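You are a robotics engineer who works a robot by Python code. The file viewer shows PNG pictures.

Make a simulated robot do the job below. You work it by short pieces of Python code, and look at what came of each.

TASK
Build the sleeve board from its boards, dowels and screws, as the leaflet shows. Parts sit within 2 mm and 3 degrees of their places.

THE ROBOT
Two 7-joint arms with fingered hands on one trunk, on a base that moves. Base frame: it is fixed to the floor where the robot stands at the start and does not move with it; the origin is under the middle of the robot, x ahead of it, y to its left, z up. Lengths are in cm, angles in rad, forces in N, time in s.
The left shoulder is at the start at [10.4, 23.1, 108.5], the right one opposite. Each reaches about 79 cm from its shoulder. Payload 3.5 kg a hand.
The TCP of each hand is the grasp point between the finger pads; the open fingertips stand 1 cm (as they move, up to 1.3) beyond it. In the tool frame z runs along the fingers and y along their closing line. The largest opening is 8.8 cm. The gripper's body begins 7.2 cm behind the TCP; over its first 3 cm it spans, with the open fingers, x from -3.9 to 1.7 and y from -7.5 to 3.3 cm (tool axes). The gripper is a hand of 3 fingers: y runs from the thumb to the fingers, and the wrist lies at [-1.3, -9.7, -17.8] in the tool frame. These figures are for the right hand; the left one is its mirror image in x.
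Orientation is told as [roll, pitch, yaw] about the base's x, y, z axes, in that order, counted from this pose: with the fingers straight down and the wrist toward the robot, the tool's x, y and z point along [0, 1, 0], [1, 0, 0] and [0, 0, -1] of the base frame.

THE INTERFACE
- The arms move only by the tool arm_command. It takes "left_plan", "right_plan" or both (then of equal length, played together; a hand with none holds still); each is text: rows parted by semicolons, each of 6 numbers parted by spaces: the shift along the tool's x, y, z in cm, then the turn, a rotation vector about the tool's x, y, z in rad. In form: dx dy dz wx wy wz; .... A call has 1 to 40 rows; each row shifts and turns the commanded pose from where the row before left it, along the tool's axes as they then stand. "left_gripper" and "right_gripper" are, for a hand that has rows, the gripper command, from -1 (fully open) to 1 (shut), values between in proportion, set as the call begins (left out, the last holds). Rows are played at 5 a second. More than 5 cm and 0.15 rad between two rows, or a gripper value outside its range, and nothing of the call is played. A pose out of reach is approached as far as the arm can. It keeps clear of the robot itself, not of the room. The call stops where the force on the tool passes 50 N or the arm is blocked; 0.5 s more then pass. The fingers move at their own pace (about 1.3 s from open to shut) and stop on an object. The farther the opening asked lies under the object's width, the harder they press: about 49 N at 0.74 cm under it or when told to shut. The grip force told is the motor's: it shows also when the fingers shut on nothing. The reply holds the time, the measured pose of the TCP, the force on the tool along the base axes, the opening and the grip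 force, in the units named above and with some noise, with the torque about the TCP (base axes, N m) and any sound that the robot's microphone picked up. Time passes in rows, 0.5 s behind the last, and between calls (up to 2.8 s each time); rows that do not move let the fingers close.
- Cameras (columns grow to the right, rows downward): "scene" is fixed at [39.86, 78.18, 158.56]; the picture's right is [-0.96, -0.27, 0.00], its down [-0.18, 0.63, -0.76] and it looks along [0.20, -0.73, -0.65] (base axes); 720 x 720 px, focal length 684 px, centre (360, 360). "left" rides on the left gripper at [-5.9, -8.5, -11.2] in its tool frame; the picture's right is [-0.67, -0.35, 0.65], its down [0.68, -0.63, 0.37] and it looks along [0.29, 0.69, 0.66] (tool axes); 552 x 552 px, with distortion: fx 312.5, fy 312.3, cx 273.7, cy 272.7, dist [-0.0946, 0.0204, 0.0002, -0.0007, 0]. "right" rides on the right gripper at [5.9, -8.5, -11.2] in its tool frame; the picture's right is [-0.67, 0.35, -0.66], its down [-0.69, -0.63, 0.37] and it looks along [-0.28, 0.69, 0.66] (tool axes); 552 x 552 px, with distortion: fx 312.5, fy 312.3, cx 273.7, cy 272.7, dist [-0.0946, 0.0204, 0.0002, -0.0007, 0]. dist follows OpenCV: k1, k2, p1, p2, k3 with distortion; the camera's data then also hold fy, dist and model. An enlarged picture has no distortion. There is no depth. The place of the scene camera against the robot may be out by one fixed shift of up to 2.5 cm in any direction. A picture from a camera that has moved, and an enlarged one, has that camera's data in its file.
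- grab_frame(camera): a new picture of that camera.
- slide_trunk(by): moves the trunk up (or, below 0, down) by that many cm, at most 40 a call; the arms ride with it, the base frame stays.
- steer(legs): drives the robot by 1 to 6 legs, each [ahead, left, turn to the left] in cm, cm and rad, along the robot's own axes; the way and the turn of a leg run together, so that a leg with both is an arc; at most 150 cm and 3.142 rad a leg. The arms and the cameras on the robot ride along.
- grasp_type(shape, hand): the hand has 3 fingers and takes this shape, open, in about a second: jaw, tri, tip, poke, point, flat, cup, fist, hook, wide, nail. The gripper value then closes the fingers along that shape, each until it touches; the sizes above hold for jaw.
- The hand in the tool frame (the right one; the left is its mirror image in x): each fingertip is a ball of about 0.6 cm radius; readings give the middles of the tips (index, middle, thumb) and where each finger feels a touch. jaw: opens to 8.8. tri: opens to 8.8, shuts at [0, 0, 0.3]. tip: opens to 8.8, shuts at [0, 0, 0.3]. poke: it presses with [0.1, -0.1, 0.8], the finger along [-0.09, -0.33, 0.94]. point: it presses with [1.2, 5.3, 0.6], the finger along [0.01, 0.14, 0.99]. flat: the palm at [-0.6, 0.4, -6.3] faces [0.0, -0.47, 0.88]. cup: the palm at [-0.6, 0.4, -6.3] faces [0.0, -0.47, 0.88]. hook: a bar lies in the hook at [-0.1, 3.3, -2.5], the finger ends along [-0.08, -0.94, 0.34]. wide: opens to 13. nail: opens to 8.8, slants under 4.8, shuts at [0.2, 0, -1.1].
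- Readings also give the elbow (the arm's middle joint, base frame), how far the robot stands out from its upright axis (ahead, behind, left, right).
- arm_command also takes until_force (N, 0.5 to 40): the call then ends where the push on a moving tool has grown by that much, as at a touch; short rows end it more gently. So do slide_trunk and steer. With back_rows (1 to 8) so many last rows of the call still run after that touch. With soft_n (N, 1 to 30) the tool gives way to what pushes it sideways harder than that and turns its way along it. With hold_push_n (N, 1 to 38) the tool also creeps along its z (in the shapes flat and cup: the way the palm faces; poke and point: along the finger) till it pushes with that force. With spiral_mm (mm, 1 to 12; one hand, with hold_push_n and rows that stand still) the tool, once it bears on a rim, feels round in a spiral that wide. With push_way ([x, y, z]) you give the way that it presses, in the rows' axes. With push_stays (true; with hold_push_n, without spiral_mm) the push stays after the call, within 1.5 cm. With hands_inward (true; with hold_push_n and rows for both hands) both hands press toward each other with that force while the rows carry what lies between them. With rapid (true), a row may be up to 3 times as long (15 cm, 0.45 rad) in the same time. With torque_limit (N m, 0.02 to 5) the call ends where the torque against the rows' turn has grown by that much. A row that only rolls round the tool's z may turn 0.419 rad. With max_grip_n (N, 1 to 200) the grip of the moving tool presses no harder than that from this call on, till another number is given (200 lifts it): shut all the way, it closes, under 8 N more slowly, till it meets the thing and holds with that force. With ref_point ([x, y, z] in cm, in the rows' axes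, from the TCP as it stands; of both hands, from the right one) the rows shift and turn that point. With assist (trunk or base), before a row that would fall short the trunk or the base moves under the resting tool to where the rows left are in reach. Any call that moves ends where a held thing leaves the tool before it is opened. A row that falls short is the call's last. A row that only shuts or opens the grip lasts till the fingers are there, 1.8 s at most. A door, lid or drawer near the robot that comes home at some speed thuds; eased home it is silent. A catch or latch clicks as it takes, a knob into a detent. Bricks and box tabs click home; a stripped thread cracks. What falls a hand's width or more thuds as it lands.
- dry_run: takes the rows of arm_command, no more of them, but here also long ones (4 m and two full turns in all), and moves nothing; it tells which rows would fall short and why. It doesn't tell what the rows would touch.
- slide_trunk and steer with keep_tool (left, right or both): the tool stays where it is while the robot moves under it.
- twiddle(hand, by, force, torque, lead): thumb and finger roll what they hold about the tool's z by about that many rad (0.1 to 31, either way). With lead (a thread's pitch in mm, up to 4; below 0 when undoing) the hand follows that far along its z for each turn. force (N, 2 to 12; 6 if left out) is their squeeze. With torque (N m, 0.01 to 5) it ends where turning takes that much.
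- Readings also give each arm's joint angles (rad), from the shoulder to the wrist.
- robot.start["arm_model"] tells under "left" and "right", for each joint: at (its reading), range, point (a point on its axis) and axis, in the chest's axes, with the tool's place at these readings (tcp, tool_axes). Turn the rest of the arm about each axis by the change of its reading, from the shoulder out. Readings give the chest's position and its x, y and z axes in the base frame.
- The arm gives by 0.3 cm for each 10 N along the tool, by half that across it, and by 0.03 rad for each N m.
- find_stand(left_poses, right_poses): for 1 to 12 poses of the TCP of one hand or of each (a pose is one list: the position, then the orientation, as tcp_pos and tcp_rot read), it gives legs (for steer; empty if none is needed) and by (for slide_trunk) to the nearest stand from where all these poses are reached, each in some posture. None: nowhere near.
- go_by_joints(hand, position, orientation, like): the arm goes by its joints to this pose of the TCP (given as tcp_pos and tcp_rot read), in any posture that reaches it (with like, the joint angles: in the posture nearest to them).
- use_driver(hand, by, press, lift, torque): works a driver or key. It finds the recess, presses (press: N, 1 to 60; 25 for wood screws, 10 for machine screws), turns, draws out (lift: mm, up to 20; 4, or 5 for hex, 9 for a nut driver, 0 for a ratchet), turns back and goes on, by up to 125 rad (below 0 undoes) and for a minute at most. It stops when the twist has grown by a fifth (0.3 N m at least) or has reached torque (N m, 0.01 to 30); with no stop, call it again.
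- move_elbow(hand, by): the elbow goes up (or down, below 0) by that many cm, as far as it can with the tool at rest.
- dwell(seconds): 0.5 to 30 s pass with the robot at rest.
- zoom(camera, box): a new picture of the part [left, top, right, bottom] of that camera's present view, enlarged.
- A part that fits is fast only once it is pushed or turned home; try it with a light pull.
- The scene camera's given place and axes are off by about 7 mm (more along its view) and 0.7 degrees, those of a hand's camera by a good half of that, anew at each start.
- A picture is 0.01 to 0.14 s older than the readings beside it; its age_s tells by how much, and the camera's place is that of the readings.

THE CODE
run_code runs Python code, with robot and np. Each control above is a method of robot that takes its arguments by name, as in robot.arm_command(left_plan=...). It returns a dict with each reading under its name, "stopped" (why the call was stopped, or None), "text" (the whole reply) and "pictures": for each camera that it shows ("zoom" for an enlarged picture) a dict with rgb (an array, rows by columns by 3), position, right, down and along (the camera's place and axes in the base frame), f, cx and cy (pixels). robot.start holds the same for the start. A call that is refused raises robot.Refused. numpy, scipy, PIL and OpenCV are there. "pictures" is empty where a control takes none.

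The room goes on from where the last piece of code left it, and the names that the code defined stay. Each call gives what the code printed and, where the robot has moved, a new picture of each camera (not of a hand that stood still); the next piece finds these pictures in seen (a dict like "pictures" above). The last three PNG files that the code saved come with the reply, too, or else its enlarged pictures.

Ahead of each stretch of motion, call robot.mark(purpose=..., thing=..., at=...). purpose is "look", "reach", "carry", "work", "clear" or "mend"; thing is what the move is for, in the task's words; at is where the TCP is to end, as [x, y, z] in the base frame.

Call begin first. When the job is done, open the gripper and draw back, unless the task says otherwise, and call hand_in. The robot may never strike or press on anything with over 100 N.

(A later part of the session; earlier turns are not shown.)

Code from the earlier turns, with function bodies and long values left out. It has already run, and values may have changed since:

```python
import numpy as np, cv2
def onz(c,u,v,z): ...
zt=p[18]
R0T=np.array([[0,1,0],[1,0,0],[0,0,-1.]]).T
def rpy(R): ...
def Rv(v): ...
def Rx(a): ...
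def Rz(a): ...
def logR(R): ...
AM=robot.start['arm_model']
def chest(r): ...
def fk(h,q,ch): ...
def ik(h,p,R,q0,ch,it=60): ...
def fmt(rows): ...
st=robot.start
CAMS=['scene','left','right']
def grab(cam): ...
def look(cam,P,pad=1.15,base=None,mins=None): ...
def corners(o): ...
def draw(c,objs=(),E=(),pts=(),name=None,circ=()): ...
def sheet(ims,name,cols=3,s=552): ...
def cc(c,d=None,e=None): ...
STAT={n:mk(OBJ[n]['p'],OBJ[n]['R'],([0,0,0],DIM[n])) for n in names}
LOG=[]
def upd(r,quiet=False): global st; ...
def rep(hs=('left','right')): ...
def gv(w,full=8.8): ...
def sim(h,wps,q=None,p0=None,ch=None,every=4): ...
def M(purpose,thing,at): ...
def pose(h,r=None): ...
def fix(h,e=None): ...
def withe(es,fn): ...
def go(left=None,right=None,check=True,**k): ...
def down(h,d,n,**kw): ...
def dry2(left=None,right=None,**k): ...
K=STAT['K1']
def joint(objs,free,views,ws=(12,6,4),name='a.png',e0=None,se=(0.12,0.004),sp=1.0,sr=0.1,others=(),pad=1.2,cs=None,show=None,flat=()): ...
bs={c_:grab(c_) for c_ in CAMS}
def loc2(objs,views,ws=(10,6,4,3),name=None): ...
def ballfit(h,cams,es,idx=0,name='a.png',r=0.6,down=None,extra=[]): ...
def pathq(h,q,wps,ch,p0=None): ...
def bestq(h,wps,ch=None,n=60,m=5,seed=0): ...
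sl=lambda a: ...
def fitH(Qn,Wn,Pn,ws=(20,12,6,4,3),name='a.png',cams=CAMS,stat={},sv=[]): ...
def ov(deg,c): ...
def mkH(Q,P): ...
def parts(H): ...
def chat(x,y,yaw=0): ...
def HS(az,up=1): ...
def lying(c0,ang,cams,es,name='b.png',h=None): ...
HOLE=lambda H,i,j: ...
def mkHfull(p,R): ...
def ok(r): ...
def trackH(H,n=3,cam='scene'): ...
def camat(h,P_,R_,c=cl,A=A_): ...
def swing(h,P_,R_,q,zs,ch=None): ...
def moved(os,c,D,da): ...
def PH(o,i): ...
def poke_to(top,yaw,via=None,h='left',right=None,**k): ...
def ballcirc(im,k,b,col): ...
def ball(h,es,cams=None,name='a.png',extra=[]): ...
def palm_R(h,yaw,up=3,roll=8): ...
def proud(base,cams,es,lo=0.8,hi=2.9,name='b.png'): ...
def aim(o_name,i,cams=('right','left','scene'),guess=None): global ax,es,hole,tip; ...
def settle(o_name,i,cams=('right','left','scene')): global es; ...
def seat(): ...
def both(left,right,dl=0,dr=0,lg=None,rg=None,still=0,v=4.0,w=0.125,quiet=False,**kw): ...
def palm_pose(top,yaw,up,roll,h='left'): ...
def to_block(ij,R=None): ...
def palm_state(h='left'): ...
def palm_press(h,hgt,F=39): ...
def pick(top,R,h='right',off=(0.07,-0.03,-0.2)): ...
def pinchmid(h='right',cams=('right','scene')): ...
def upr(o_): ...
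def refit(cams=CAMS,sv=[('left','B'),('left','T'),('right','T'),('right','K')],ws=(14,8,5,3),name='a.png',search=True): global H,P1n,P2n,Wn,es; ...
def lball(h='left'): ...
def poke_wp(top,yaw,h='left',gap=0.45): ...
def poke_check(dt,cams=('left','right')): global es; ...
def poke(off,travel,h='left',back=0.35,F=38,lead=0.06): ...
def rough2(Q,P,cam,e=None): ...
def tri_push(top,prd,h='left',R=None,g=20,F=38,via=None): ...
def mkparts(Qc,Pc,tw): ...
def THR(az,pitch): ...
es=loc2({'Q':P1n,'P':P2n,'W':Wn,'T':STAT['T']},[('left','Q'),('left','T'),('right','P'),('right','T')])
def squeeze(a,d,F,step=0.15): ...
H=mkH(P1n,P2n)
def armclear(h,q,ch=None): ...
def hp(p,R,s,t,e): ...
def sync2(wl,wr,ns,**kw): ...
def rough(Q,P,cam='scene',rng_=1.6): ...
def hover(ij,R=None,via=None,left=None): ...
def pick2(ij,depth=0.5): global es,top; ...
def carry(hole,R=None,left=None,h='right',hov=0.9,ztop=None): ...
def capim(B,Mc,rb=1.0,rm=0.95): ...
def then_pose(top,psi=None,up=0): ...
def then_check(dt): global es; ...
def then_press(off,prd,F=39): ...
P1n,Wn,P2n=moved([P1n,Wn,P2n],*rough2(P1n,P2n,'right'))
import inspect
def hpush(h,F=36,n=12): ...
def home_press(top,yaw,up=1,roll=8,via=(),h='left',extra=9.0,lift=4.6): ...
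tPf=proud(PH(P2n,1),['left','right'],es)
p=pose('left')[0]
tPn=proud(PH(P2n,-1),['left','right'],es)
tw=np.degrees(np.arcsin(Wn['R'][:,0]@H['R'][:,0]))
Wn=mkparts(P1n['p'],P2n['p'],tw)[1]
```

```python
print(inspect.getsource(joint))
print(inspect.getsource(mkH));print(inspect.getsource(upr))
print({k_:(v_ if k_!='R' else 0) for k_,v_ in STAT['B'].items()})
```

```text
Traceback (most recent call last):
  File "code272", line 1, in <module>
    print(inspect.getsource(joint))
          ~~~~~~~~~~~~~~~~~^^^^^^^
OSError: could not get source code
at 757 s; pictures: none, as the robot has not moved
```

```python
import glob,os,re
fs=sorted(glob.glob('lib*.py'));print([(f,os.path.getsize(f)) for f in fs])
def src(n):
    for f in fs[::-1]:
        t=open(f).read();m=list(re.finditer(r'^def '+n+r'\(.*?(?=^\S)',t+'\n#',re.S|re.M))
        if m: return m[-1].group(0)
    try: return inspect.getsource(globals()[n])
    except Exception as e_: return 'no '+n
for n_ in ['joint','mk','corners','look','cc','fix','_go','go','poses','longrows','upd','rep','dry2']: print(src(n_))
```

```text
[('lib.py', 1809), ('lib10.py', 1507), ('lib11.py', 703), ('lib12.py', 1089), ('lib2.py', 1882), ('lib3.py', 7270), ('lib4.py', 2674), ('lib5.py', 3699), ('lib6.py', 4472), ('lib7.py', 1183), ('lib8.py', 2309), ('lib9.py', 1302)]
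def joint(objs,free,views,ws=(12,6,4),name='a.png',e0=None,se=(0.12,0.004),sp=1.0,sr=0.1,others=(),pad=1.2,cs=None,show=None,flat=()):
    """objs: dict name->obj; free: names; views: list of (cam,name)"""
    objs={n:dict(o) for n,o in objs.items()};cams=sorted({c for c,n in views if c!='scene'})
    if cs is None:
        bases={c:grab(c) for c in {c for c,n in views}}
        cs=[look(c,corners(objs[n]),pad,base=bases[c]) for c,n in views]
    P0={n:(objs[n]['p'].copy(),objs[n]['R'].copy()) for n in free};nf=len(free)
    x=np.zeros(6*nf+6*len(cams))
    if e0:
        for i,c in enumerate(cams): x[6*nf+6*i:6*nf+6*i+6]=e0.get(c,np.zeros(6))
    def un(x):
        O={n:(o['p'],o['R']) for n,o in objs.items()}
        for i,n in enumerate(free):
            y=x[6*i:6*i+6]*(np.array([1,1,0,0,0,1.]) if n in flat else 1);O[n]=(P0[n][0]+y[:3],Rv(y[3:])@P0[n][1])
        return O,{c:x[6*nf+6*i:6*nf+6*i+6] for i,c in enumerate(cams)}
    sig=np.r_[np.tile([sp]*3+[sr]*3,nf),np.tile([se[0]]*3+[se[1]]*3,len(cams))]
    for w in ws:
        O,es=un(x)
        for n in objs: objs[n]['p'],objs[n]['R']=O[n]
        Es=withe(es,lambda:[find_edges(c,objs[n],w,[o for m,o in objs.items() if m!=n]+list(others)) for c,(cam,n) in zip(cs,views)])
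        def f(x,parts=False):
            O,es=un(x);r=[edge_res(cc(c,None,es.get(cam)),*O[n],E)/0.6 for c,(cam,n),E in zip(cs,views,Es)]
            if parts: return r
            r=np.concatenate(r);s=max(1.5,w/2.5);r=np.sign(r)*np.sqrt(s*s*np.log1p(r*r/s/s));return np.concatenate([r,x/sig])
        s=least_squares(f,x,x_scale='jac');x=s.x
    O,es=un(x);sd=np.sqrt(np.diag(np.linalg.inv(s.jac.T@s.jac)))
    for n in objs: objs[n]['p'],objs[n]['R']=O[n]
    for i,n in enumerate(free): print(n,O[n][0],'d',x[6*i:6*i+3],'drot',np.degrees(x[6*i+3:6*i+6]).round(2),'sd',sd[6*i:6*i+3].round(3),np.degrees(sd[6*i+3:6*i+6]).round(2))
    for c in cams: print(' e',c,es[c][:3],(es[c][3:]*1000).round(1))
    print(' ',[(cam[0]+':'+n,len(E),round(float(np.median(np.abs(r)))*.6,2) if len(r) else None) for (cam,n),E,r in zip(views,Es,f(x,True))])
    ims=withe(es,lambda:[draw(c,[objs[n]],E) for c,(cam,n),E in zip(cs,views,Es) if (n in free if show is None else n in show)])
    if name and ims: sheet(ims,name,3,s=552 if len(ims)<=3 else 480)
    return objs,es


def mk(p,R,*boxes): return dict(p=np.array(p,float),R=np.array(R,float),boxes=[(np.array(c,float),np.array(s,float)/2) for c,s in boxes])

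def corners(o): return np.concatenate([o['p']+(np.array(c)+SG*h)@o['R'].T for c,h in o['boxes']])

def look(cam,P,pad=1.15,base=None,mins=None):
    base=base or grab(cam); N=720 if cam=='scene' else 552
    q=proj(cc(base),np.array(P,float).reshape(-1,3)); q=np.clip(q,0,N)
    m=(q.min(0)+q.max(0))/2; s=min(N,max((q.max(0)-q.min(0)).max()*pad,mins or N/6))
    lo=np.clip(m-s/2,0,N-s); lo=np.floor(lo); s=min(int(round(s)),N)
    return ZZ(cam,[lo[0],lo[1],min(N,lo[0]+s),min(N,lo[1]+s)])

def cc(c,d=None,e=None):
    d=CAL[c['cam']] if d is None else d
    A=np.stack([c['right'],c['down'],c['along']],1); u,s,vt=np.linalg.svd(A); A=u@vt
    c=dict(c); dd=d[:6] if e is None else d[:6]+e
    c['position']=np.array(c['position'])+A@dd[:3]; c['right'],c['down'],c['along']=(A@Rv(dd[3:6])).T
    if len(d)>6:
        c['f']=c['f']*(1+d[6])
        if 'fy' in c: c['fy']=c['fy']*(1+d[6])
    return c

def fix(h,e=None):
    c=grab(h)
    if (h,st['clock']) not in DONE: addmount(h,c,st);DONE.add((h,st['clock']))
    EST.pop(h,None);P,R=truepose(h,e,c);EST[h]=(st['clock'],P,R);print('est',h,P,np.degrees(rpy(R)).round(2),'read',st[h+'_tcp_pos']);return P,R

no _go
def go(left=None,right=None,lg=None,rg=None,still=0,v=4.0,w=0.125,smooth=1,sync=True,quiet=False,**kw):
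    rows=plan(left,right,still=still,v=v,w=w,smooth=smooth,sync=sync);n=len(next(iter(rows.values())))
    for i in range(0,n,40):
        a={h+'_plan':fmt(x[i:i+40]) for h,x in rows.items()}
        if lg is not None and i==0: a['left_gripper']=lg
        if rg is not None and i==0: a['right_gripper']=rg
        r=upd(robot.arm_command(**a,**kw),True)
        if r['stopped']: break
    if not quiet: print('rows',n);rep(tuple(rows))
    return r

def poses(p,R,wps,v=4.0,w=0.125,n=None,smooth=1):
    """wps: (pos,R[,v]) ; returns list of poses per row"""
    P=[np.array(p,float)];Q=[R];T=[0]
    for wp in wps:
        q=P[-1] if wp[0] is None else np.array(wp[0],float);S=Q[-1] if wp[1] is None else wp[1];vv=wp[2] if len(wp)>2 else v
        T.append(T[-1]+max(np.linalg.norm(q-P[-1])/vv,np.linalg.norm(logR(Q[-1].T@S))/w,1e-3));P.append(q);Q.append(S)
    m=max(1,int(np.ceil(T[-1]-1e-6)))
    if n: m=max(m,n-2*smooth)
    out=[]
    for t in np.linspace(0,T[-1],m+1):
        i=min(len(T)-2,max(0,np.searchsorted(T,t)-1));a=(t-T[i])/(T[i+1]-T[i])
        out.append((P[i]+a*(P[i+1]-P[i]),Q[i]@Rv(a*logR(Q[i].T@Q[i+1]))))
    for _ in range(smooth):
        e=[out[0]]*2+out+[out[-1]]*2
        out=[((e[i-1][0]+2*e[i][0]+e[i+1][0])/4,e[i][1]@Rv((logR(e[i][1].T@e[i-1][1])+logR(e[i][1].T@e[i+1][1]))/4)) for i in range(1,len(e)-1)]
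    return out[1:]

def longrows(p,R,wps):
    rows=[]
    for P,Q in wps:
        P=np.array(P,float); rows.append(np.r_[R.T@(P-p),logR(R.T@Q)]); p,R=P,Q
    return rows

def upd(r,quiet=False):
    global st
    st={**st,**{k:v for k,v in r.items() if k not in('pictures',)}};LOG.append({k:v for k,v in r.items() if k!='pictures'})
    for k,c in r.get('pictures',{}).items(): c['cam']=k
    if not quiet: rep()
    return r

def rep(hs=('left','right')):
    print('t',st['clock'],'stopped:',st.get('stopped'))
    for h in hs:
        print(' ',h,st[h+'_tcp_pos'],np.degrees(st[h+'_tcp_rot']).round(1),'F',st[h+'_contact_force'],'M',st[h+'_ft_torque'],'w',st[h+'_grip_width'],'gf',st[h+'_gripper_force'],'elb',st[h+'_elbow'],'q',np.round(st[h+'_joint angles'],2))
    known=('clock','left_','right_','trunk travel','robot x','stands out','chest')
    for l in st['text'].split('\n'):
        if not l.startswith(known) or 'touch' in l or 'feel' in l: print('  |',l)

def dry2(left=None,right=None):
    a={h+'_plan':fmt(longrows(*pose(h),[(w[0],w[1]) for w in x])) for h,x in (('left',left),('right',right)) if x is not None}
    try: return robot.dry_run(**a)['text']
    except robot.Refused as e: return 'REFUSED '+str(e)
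at 757 s; pictures: none, as the robot has not moved
```

```python
def refit6(cams=CAMS,sv=[('left','B'),('left','T'),('right','T'),('right','K')],ws=(8,5,3,3),name='a.png',stat=None):
    pts=np.concatenate([corners(P1n),corners(P2n)]);stat=stat or {'B':STAT['B'],'T':STAT['T'],'K':K}
    cs={c_:look(c_,pts,1.12,base=bs['scene'] if c_=='scene' else None) for c_ in cams};sv=[s for s in sv if s[0] in cams]
    vs=[(c_,n_) for c_ in cams for n_ in 'QWP'];cl=[cs[c_] for c_,n_ in vs]+[look(c_,corners(stat[n_]),1.2) for c_,n_ in sv]
    O,es=joint({'Q':P1n,'W':Wn,'P':P2n,**stat},['Q','W','P'],vs+sv,cs=cl,ws=ws,se=(0.09,0.002),name=None)
    if name: sheet(withe(es,lambda:[draw(c_,[O[n_] for n_ in 'QWP']) for c_ in cs.values()]),name)
    return O,es
O,es_=refit6()
print(STAT['B']['p'],STAT['B']['R'].round(3),STAT['B']['boxes'],STAT['T']['p'],STAT['T']['R'].round(3),STAT['T']['boxes'])
```

```text
Q [52.711 18.49  91.712] d [-0.015  0.019  0.037] drot [-0.24  0.54 -0.47] sd [0.01  0.022 0.024] [0.12 0.1  0.15]
W [52.654 13.034 91.709] d [0.021 0.004 0.034] drot [-0.12  0.07  0.12] sd [0.011 0.024 0.022] [0.25 0.15 0.15]
P [52.553  7.626 91.717] d [0.014 0.037 0.041] drot [-0.2  -0.73  0.23] sd [0.009 0.016 0.015] [0.11 0.09 0.13]
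 e left [ 0.004 -0.023 -0.115] [-0.4 -1.5 -4.2]
 e right [ 0.216 -0.015  0.112] [ 0.7 -1.1 -1. ]
  [('s:Q', 7, 0.12), ('s:W', 5, 0.15), ('s:P', 5, 0.21), ('l:Q', 0, None), ('l:W', 5, 0.21), ('l:P', 8, 0.25), ('r:Q', 6, 0.34), ('r:W', 4, 0.63), ('r:P', 8, 0.32), ('l:B', 2, 0.38), ('l:T', 7, 0.12), ('r:T', 4, 0.41), ('r:K', 5, 0.28)]
[69.882 26.142 88.072] [[ 1.   -0.02  0.  ]
 [ 0.02  1.    0.  ]
 [ 0.    0.    1.  ]] [(array([0., 0., 0.]), array([ 6.5, 15. ,  0.9]))] [ 69.21  -10.161  88.078] [[ 1.    -0.014  0.   ]
 [ 0.014  1.     0.   ]
 [ 0.     0.     1.   ]] [(array([0., 0., 0.]), array([ 5. , 18. ,  0.9]))]
at 757 s; pictures: a.png
```

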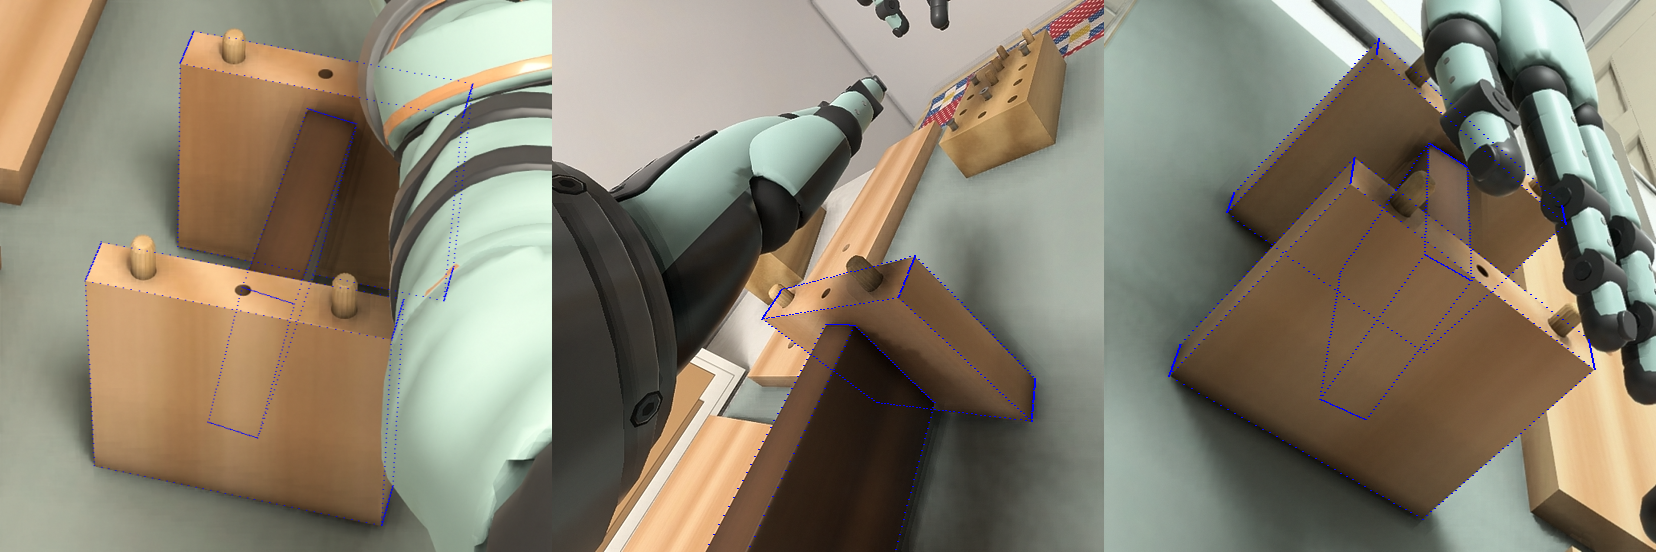

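```python
P1n,Wn,P2n=O['Q'],O['W'],O['P'];HQ,HW,HP=dict(P1n),dict(Wn),dict(P2n)
DT=np.array([PH(o_,i_) for o_ in (HQ,HP) for i_ in (-1,1)]);print(DT)
def fitboard(DT,half):
    """board centre & yaw that put its holes on the 4 points (Q-,Q+,P-,P+)"""
    L=np.array([[-3.3,half-2.9],[3.3,half-2.9],[-3.3,half-13.7],[3.3,half-13.7]]);A=L-L.mean(0);B=DT[:,:2]-DT[:,:2].mean(0)
    th=np.arctan2((A[:,0]*B[:,1]-A[:,1]*B[:,0]).sum(),(A*B).sum());R2=Rz(np.degrees(th))[:2,:2];c=DT[:,:2].mean(0)-R2@L.mean(0)
    print('resid',(DT[:,:2]-(c+L@R2.T)).round(3).tolist());return c,np.degrees(th)
cB,yB=fitboard(DT,15);print(cB,yB)
def endpose(h,o,gap=0.0,tilt=25,dz=0.0,tp=None):
    s=1 if h=='left' else -1;half=o['boxes'][0][1][1]
    tp=np.array(st[h+'_fingertips']) if tp is None else np.array(tp);a,b=tp[0],tp[2];d=(a-b)/np.linalg.norm(a-b)
    ax=np.cross(d,[0,1.,0]);Q=Rv(ax/max(np.linalg.norm(ax),1e-9)*np.arccos(d[1]));R=o['R']@Rx(-s*tilt)@R0T@Q
    return o['p']+o['R']@np.array([0,s*(half+0.6+gap),dz])-R@(a+b)/2,R
TP={'right':[[.3,4.1,.3],[0,0,0],[0,-4.1,.2]],'left':[[-.3,4.1,.3],[0,0,0],[0,-4.1,.2]]}
B0=STAT['B'];B1=dict(B0,p=np.r_[cB,zt+9+2.3],R=Rz(yB))
for px in ([222,378],[78,610],[100,225]): print(onz(cc(grab('scene')),np.array(px,float),zt-0.4))
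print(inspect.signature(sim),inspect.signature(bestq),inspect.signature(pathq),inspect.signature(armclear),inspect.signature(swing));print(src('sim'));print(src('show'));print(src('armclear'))
```

```text
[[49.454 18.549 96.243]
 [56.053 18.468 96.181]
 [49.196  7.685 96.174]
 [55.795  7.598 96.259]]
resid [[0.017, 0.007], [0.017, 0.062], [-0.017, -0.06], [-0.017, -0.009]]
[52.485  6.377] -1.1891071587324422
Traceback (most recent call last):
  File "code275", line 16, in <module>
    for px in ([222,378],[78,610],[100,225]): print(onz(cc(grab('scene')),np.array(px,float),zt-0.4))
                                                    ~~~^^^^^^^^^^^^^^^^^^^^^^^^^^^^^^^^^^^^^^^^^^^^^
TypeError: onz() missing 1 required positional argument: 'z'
at 757 s; pictures: none, as the robot has not moved
```

```python
c=cc(grab('scene'))
for px in ([222,378],[78,610]): print(onz(c,px[0],px[1],zt-0.4))
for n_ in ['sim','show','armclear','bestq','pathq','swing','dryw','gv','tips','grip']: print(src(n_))
```

```text
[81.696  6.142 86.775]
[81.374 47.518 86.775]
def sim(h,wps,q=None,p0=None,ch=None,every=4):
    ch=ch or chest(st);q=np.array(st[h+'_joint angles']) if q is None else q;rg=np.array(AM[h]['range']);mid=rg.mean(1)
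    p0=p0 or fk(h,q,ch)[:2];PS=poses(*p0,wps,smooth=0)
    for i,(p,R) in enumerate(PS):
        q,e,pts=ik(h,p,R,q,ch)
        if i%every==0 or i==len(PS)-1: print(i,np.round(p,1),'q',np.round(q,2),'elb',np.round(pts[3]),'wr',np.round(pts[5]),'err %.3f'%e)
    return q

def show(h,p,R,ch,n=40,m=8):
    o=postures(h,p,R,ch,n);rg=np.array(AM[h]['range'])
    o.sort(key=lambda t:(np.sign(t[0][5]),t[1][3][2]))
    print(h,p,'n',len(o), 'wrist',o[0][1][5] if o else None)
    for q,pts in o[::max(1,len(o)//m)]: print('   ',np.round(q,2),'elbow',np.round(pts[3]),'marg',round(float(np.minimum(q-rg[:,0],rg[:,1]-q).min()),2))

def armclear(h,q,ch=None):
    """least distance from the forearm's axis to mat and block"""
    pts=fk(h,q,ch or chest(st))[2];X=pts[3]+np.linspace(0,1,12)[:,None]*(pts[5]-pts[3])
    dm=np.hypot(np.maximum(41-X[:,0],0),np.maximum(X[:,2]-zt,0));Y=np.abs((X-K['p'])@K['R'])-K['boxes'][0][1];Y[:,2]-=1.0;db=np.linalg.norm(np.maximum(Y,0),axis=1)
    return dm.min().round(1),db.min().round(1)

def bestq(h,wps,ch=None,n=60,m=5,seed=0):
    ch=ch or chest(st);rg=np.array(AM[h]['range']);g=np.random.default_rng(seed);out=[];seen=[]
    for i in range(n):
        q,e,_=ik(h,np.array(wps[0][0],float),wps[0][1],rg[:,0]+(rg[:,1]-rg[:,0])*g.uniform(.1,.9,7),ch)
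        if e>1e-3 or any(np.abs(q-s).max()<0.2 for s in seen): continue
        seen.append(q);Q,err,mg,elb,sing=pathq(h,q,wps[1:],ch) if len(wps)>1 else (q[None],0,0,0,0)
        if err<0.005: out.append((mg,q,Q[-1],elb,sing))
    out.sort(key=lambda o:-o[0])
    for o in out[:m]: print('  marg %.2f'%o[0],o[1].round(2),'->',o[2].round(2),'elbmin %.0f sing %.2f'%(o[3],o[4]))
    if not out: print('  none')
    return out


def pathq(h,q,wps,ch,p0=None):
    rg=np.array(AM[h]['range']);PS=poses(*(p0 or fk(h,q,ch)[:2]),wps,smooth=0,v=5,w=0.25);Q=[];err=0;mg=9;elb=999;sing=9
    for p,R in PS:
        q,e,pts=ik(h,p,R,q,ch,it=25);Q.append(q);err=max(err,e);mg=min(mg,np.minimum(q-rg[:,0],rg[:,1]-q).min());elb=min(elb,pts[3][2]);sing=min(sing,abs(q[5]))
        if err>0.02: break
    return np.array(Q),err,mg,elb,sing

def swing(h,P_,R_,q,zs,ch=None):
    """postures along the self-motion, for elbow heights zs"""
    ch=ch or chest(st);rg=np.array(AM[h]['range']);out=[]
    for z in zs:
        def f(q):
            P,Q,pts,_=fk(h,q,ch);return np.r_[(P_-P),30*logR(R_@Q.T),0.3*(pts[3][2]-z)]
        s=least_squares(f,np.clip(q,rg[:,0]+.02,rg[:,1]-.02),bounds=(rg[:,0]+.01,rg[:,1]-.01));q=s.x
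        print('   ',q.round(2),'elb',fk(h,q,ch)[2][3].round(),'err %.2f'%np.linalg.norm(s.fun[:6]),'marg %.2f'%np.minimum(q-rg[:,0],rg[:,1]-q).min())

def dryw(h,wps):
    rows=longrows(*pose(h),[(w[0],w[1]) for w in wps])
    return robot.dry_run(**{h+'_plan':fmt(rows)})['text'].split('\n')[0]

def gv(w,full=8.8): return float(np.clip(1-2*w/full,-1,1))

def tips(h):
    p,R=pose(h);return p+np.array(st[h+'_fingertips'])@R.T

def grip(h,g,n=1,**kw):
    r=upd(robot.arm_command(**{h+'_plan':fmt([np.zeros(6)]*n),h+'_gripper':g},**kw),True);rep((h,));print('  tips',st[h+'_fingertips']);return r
at 757 s; pictures: none, as the robot has not moved
```

```python
def up_(pr,d): return (pr[0]+np.array(d,float),pr[1])
for tilt in (25,35):
  W_={}
  for h in ('left','right'):
    g0=endpose(h,B0,0.5,tilt,tp=TP[h]);g1=endpose(h,B1,0,tilt,tp=TP[h]);p,R=pose(h)
    first=[(p+[1,2,7],R)] if h=='left' else [(np.array([62,-2,103.]),R@Rv(0.6*logR(R.T@g0[1])))]
    W_[h]=first+[up_(g0,[0,0,6]),g0,up_(g0,[0,0,11.5]),up_(g1,[0,0,1]),g1]
    print(h,tilt,np.degrees(rpy(g0[1])).round(0));q=sim(h,W_[h],every=5)
  print(dry2(W_['left'],W_['right']))
```

```text
left 25 [-25.   0.   3.]
0 [49.5  6.1 99. ] q [ 2.29  1.14 -1.96  2.16  0.62 -0.14  1.59] elb [ 35.  46. 123.] wr [ 44.  22. 111.] err 0.000
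5 [57.8 20.9 99.1] q [ 2.61  1.24 -2.54  1.97  0.57  0.17  1.77] elb [ 29.  48. 127.] wr [ 50.  34. 112.] err 0.000
10 [66.9 37.6 95.3] q [ 2.38  1.29 -2.54  1.5  -0.26  0.43  2.7 ] elb [ 31.  50. 123.] wr [ 57.  47. 110.] err 0.000
15 [69.6 42.5 96. ] q [ 2.31  1.24 -2.54  1.27 -0.32  0.59  2.79] elb [ 33.  50. 122.] wr [ 59.  51. 112.] err 0.000
20 [59.6 30.4 99.7] q [ 2.53  1.34 -2.54  1.69 -0.43  0.44  2.97] elb [ 29.  51. 124.] wr [ 54.  43. 113.] err 0.211
23 [52.8 22.2 98.6] q [ 2.78  1.3  -2.53  2.23  1.4  -0.47  1.87] elb [ 26.  49. 129.] wr [ 43.  31. 114.] err 0.000
right 25 [25.  0. -1.]
0 [ 51.6  -9.6 101.9] q [ 1.01  1.45 -0.43  2.04  2.32 -0.96 -0.11] elb [ 26. -44. 106.] wr [ 46. -25. 114.] err 0.000
5 [ 61.4  -2.4 102.9] q [ 1.54  1.18 -0.9   1.82  1.75 -1.04  0.93] elb [ 35. -36. 109.] wr [ 53. -15. 116.] err 0.000
10 [70.2  9.8 92.6] q [ 1.69  0.63 -1.17  1.3   1.41 -1.17  1.61] elb [ 43. -21. 106.] wr [ 60.   1. 108.] err 0.000
15 [67.6  7.  99.7] q [ 1.78  0.78 -1.13  1.46  1.57 -1.31  1.69] elb [ 42. -25. 110.] wr [ 58.  -1. 115.] err 0.000
20 [54.2 -7.3 99.6] q [ 1.6   1.43 -1.03  2.19  1.65 -1.27  1.83] elb [ 30. -40. 113.] wr [ 44. -15. 115.] err 0.000
21 [52.1 -9.5 98.6] q [ 1.53  1.54 -1.01  2.28  1.64 -1.2   1.81] elb [ 27. -42. 113.] wr [ 42. -18. 114.] err 0.000
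every row is in reach
left fingertips at the last pose, as now bent (base frame): [[61.0, 22.4, 100.9], [61.6, 23.8, 99.5], [57.5, 21.0, 103.5]]
right fingertips at the last pose, as now bent (base frame): [[54.2, -9.4, 98.2], [51.9, -11.7, 101.9], [50.5, -9.2, 98.4]]
left 35 [-35.   1.   3.]
0 [49.5  6.1 99. ] q [ 2.29  1.14 -1.96  2.16  0.62 -0.14  1.59] elb [ 35.  46. 123.] wr [ 45.  22. 111.] err 0.000
5 [57.8 20.9 99.1] q [ 2.57  1.26 -2.52  1.95  0.67  0.24  1.65] elb [ 29.  49. 126.] wr [ 50.  35. 111.] err 0.000
10 [66.9 37.6 95.3] q [ 2.32  1.3  -2.54  1.45  0.08  0.52  2.39] elb [ 31.  51. 121.] wr [ 57.  49. 109.] err 0.000
15 [69.6 42.5 95.9] q [ 2.25  1.25 -2.54  1.21 -0.02  0.69  2.54] elb [ 33.  50. 120.] wr [ 59.  53. 110.] err 0.000
20 [59.6 30.4 99.6] q [ 2.53  1.41 -2.54  1.79 -0.29  0.34  2.97] elb [ 27.  52. 124.] wr [ 52.  43. 112.] err 0.120
23 [52.8 22.2 98.6] q [ 2.71  1.4  -2.53  2.24  1.28 -0.33  1.91] elb [ 26.  52. 126.] wr [ 43.  33. 113.] err 0.000
right 35 [35.  1. -1.]
0 [ 51.5  -9.6 101.9] q [ 1.    1.44 -0.42  2.03  2.34 -0.96 -0.12] elb [ 26. -44. 106.] wr [ 47. -25. 114.] err 0.000
5 [ 61.2  -2.5 102.9] q [ 1.49  1.2  -0.87  1.81  1.82 -0.94  0.84] elb [ 35. -37. 108.] wr [ 53. -16. 115.] err 0.000
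10 [70.2  9.8 92.8] q [ 1.62  0.68 -1.13  1.35  1.39 -1.    1.61] elb [ 42. -24. 105.] wr [ 60.  -1. 107.] err 0.000
15 [67.7  7.1 99.7] q [ 1.7   0.83 -1.1   1.51  1.53 -1.13  1.68] elb [ 41. -27. 109.] wr [ 58.  -4. 114.] err 0.000
20 [54.2 -7.3 99.6] q [ 1.48  1.5  -0.98  2.2   1.6  -1.03  1.78] elb [ 28. -42. 112.] wr [ 44. -18. 114.] err 0.000
21 [52.1 -9.5 98.6] q [ 1.41  1.61 -0.97  2.28  1.59 -0.94  1.74] elb [ 25. -43. 112.] wr [ 42. -20. 113.] err 0.000
every row is in reach
left fingertips at the last pose, as now bent (base frame): [[61.0, 22.8, 100.7], [61.6, 24.0, 99.1], [57.5, 21.9, 103.5]]
right fingertips at the last pose, as now bent (base frame): [[54.2, -9.4, 98.1], [51.9, -12.3, 101.4], [50.5, -9.2, 98.3]]
at 757 s; pictures: scene
```

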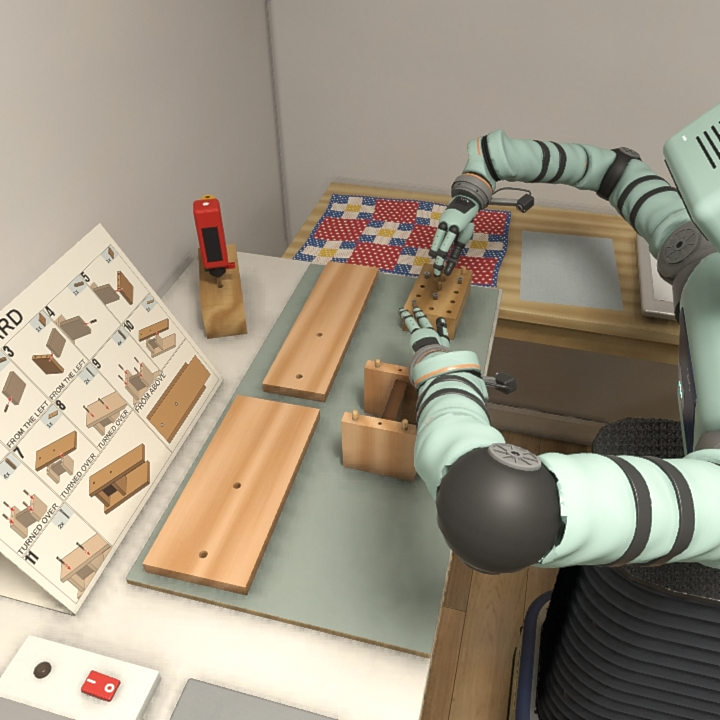

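```python
print(np.array(AM['left']['range']).round(2))
for tilt in (20,28):
    g0=endpose('left',B0,0.5,tilt,tp=TP['left']);g1=endpose('left',B1,0,tilt,tp=TP['left'])
    print(tilt);bq=bestq('left',[up_(g0,[0,0,6]),g0,up_(g0,[0,0,11.5]),up_(g1,[0,0,1]),g1],m=10)
```

```text
[[-1.15  2.97]
 [-0.4   2.57]
 [-2.57  2.57]
 [ 0.03  2.51]
 [-2.86  2.86]
 [-2.86  2.86]
 [-3.    3.  ]]
20
  marg 0.30 [ 1.07  0.83  0.05  1.3   1.5  -1.81  0.87] -> [ 1.09  0.93 -0.28  2.21  1.78 -2.13  1.95] elbmin 93 sing 1.70
  marg 0.30 [ 1.08  0.98 -0.16  1.3   1.61 -1.63  0.87] -> [ 1.16  1.09 -0.42  2.22  1.74 -1.9   1.91] elbmin 95 sing 1.53
  marg 0.28 [ 1.25  1.26 -0.71  1.31  1.84 -1.24  0.81] -> [ 1.45  1.35 -0.84  2.23  1.68 -1.48  1.85] elbmin 103 sing 1.12
  marg 0.27 [ 1.64  1.39 -1.38  1.33  2.08 -0.91  0.68] -> [ 1.95  1.47 -1.46  2.25  1.61 -1.14  1.83] elbmin 110 sing 0.79
  marg 0.19 [ 1.14  0.56  0.41  1.3   1.27 -2.1   0.8 ] -> [ 1.03  0.62 -0.07  2.21  1.94 -2.63  2.11] elbmin 90 sing 1.97
  marg 0.04 [ 2.09  1.35 -2.1   1.32  2.45 -0.65  0.41] -> [ 2.8   1.24 -2.53  2.22  1.46 -0.54  1.86] elbmin 116 sing 0.52
  marg 0.03 [1.41 0.22 1.01 1.32 2.19 2.26 1.94] -> [ 1.03  0.53 -0.02  2.21  2.65  2.83  2.82] elbmin 90 sing 2.13
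  marg 0.03 [ 2.31  0.42  2.53  1.31 -1.15 -1.21 -0.76] -> [ 2.81 -0.37  2.54  2.22 -0.74 -1.49 -0.7 ] elbmin 118 sing 1.20
  marg 0.03 [ 1.37  1.33 -0.94  1.32 -1.82  1.11 -2.97] -> [ 1.82  1.46 -1.3   2.24 -2.18  1.22 -1.98] elbmin 106 sing 1.00
  marg 0.03 [ 1.24  0.38  0.67  1.31  1.05 -2.24  0.68] -> [ 1.03  0.57 -0.04  2.21  1.99 -2.74  2.16] elbmin 90 sing 2.09
28
  marg 0.30 [ 1.08  0.69  0.3   1.25  1.47 -1.94  0.84] -> [ 0.96  0.72 -0.06  2.22  1.79 -2.26  1.93] elbmin 91 sing 1.83
  marg 0.29 [ 1.05  0.88  0.02  1.25  1.63 -1.7   0.84] -> [ 1.01  0.98 -0.23  2.22  1.72 -1.9   1.86] elbmin 93 sing 1.60
  marg 0.27 [ 1.23  1.28 -0.72  1.26  1.99 -1.15  0.72] -> [ 1.39  1.43 -0.83  2.24  1.63 -1.25  1.8 ] elbmin 103 sing 1.04
  marg 0.26 [ 1.56  1.4  -1.32  1.28  2.25 -0.88  0.56] -> [ 1.88  1.54 -1.43  2.25  1.57 -0.97  1.79] elbmin 109 sing 0.77
  marg 0.04 [1.89 0.19 1.85 1.28 1.7  1.95 1.68] -> [ 2.7  -0.36  2.45  2.23  1.52  1.72  1.5 ] elbmin 106 sing 1.72
  marg 0.03 [ 1.99  1.37 -2.01  1.27  2.67 -0.66  0.25] -> [ 2.76  1.33 -2.53  2.23  1.37 -0.43  1.87] elbmin 114 sing 0.43
  marg 0.03 [ 1.22  0.42  0.69  1.26  1.18 -2.21  0.74] -> [ 0.97  0.44  0.1   2.22  1.96 -2.74  2.1 ] elbmin 87 sing 2.08
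  marg 0.03 [ 1.83  0.18  1.74  1.28 -0.04 -2.02 -0.1 ] -> [ 2.71 -0.35  2.45  2.23 -0.57 -1.72 -0.59] elbmin 104 sing 1.72
  marg 0.03 [ 2.26  0.48  2.54  1.26 -1.06 -1.34 -0.67] -> [ 2.76 -0.28  2.54  2.23 -0.64 -1.61 -0.67] elbmin 117 sing 1.35
at 757 s; pictures: none, as the robot has not moved
```

```python
TILT=27
gl=endpose('left',B0,0.7,TILT,tp=TP['left']);gr=endpose('right',B0,0.6,TILT,tp=TP['right'])
pl,Rl=pose('left');pr,Rr=pose('right')
wl=[(pl+[0.3,0.8,3],Rl),(np.array([54,19,105.]),Rz(15)@Rl)]
wr=[(np.array([62,-3,103.]),Rr@Rv(0.6*logR(Rr.T@gr[1]))),up_(gr,[0,-1.5,7])]
q1=sim('left',wl,every=9);ch=chest(st)
q2,e,pts=ik('left',gl[0]+[0,1,7],gl[1],np.array([1.36,1.3,-0.95,1.3,2.0,-1.1,0.7]),ch);print(q2,e,pts[3])
for t in np.linspace(0,1,6):
    P_,R_,pts,_=fk('left',q1+(q2-q1)*t,ch);print(P_.round(1),np.degrees(rpy(R_)).round(),pts[3].round(),pts[5].round())
M('reach','base board',gr[0]+[0,0,7]);both(wl,wr,dr=2,rg=gv(7))
```

```text
0 [49.7  6.5 98.5] q [ 2.27  1.14 -1.94  2.17  0.61 -0.16  1.6 ] elb [ 35.  46. 122.] wr [ 44.  22. 110.] err 0.000
4 [ 54.  19. 105.] q [ 2.81  1.34 -2.54  2.12  0.19  0.1   2.04] elb [ 25.  50. 128.] wr [ 45.  33. 117.] err 0.000
[ 1.343  1.341 -0.904  1.239  2.094 -1.098  0.657] 7.017385138373349e-05 [ 31.026  55.397 107.534]
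[ 54.  19. 105.] [ -9. -24. -43.] [ 25.  50. 128.] [ 45.  33. 117.]
[ 62.8  20.  107.8] [ -8. -33. -31.] [ 29.  50. 125.] [ 50.  32. 117.]
[ 69.6  24.5 107.9] [-11. -34. -16.] [ 31.  51. 121.] [ 54.  34. 117.]
[ 73.   31.2 104.8] [-15. -26.  -2.] [ 33.  52. 116.] [ 57.  38. 116.]
[72.8 37.9 99.7] [-19. -12.   4.] [ 32.  54. 112.] [ 59.  44. 114.]
[69.5 43.7 95.2] [-27.   0.   3.] [ 31.  55. 108.] [ 59.  52. 111.]
rows 15
t 760.8 stopped: None
  left [53.96, 19.11, 104.87] [ -9.7 -24.1 -42.6] F [-0.2, 0.7, 0.1] M [0.01, 0.02, -0.01] w 0.0 gf 0.0 elb [24.42, 49.97, 128.96] q [ 2.85  1.34 -2.57  2.14  0.38  0.1   1.86]
  right [70.56, 8.2, 94.95] [26.8  0.1 -1.2] F [-1.2, 0.9, 0.4] M [0.0, 0.0, -0.02] w 7.11 gf 0.0 elb [42.34, -23.27, 106.93] q [ 1.68  0.69 -1.1   1.35  1.45 -1.2   1.6 ]
  | left joints allow a turn about the tool's z of: [6.109, 0.0]
  | right joints allow a turn about the tool's z of: [1.222, -1.571]
  | stops so far: 4, the hardest at 51 N
at 761 s; pictures: scene, right, left
```

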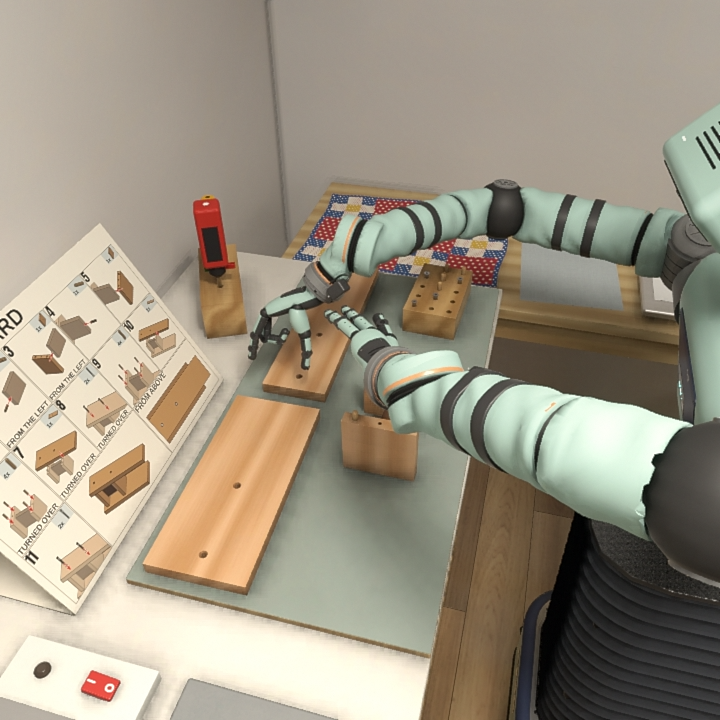

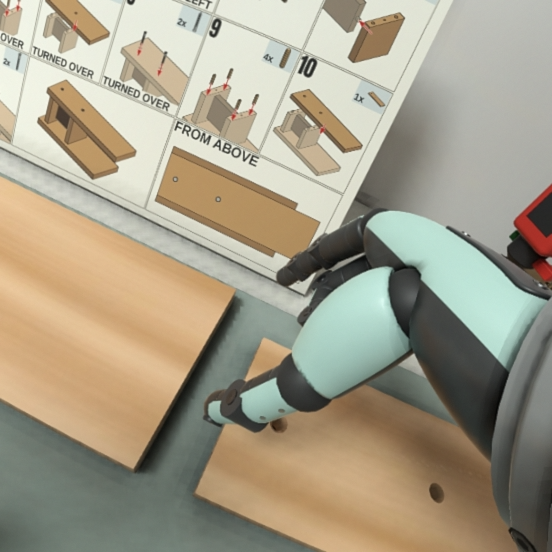

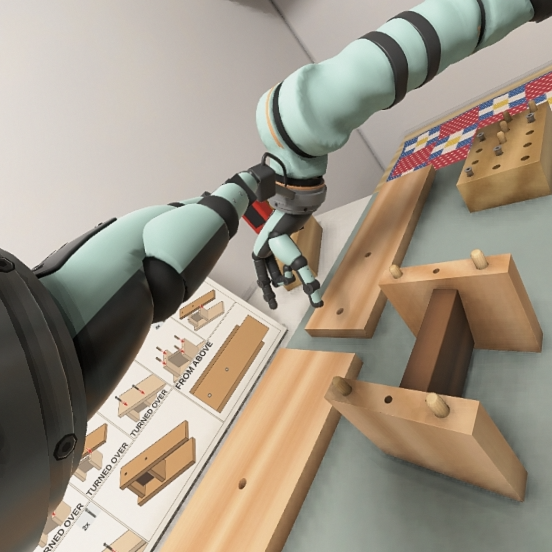

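```python
bs['scene']=grab('scene')
O,es=refit6(cams=('scene','left'),sv=[('left','B'),('left','T'),('left','K')])
HQ,HW,HP=O['Q'],O['W'],O['P'];P1n,Wn,P2n=HQ,HW,HP
DT=np.array([PH(o_,i_) for o_ in (HQ,HP) for i_ in (-1,1)]);print(DT);print(fitboard(DT,15))
DT2=np.array([proud(d_,['left','scene'] if i_<2 else ['left'],es,name=None) for i_,d_ in enumerate(DT)]);print(DT2);print(fitboard(DT2,15))
```

```text
Q [52.734 18.455 91.684] d [ 0.023 -0.035 -0.028] drot [ 0.    0.07 -0.13] sd [0.008 0.022 0.026] [0.1  0.08 0.1 ]
W [52.551 13.116 91.75 ] d [-0.103  0.083  0.04 ] drot [0.27 1.56 0.16] sd [0.021 0.062 0.05 ] [0.86 0.16 0.45]
P [52.561  7.629 91.736] d [0.009 0.003 0.02 ] drot [ 0.04  0.11 -0.21] sd [0.018 0.046 0.047] [0.17 0.13 0.18]
 e left [-0.014 -0.001  0.076] [-1.9 -2.  -0.4]
  [('s:Q', 8, 0.31), ('s:W', 1, 0.18), ('s:P', 2, 0.19), ('l:Q', 9, 0.19), ('l:W', 5, 0.25), ('l:P', 8, 0.18), ('l:B', 4, 0.14), ('l:T', 7, 0.14), ('l:K', 9, 0.58)]
[[49.482 18.521 96.218]
 [56.081 18.425 96.149]
 [49.214  7.697 96.201]
 [55.812  7.586 96.272]]
resid [[0.014, -0.009], [0.014, 0.043], [-0.014, -0.036], [-0.014, 0.001]]
(array([52.498,  6.359]), np.float64(-1.2794951050044379))
proud 1.49 [-0.015  0.012] [(52, 74), (14, 74)]
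proud 1.41 [0.007 0.012] [(45, 74), (57, 74)]
proud 1.34 [-0.024  0.018] [(50, 74)]
proud 1.42 [-0.38   0.458] [(68, 74)]
[[49.467 18.534 97.708]
 [56.089 18.437 97.557]
 [49.19   7.715 97.54 ]
 [55.433  8.044 97.695]]
resid [[0.075, -0.137], [0.098, -0.054], [0.091, -0.159], [-0.264, 0.35]]
(array([52.363,  6.485]), np.float64(-1.5572626772191502))
at 761 s; pictures: a.png
```

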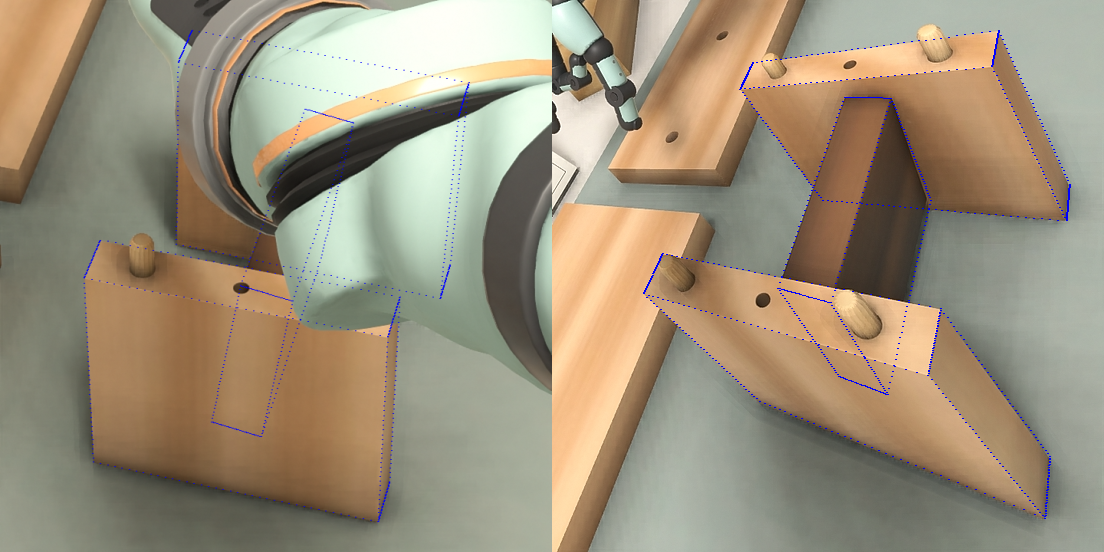

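```python
cB,yB=np.array([52.494,6.365]),-1.25;B1=dict(B0,p=np.r_[cB,zt+9+2.3],R=Rz(yB))
M('reach','base board',gl[0])
upd(robot.grasp_type(shape='tip',hand='left'),True)
r=upd(robot.go_by_joints(hand='left',position=list(gl[0]+[0,1,6]),orientation=list(rpy(gl[1])),like=list(q2)),True);rep()
print(st['left_fingertips'],st['right_fingertips'])
bs['scene']=grab('scene')
es=loc2({'B':B0,'T':STAT['T']},[('left','B'),('right','B'),('right','T'),('scene','B')],name='a.png')
for h in ('left','right'): fix(h,es[h])
```

```text
t 764.4 stopped: None
  left [69.59, 43.81, 94.24] [-27.    0.4   3.2] F [0.0, -0.6, 0.4] M [0.01, -0.02, -0.01] w 8.75 gf 0.0 elb [30.81, 55.53, 107.15] q [ 1.31  1.35 -0.88  1.27  2.08 -1.08  0.66]
  right [70.57, 8.21, 94.93] [26.8  0.1 -1.2] F [-0.4, -0.6, 0.7] M [0.02, 0.0, -0.03] w 7.11 gf 0.0 elb [42.72, -23.19, 107.01] q [ 1.69  0.69 -1.11  1.35  1.46 -1.19  1.6 ]
  | stops so far: 4, the hardest at 51 N
[[0.02, 4.88, 0.2], [0.82, -0.29, -3.92], [0.01, -4.97, 0.1]] [[0.0, 4.15, 0.38], [-0.75, -0.29, -3.99], [0.06, -4.22, 0.23]]
 e left [ 0.05   0.057 -0.055] [-1.3  1.1 -2.5]
 e right [ 0.029 -0.058  0.04 ] [-0.1  1.  -5.4]
  [('l:B', 4, 0.12), ('r:B', 4, 0.28), ('r:T', 5, 1.5), ('s:B', 4, 0.4)]
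est left [69.391 43.752 94.227] [-27.25   0.5    3.27] read [69.59, 43.81, 94.24]
est right [70.495  8.259 94.921] [26.6   0.1  -0.98] read [70.57, 8.21, 94.93]
at 764 s; pictures: scene, left, a.png
```

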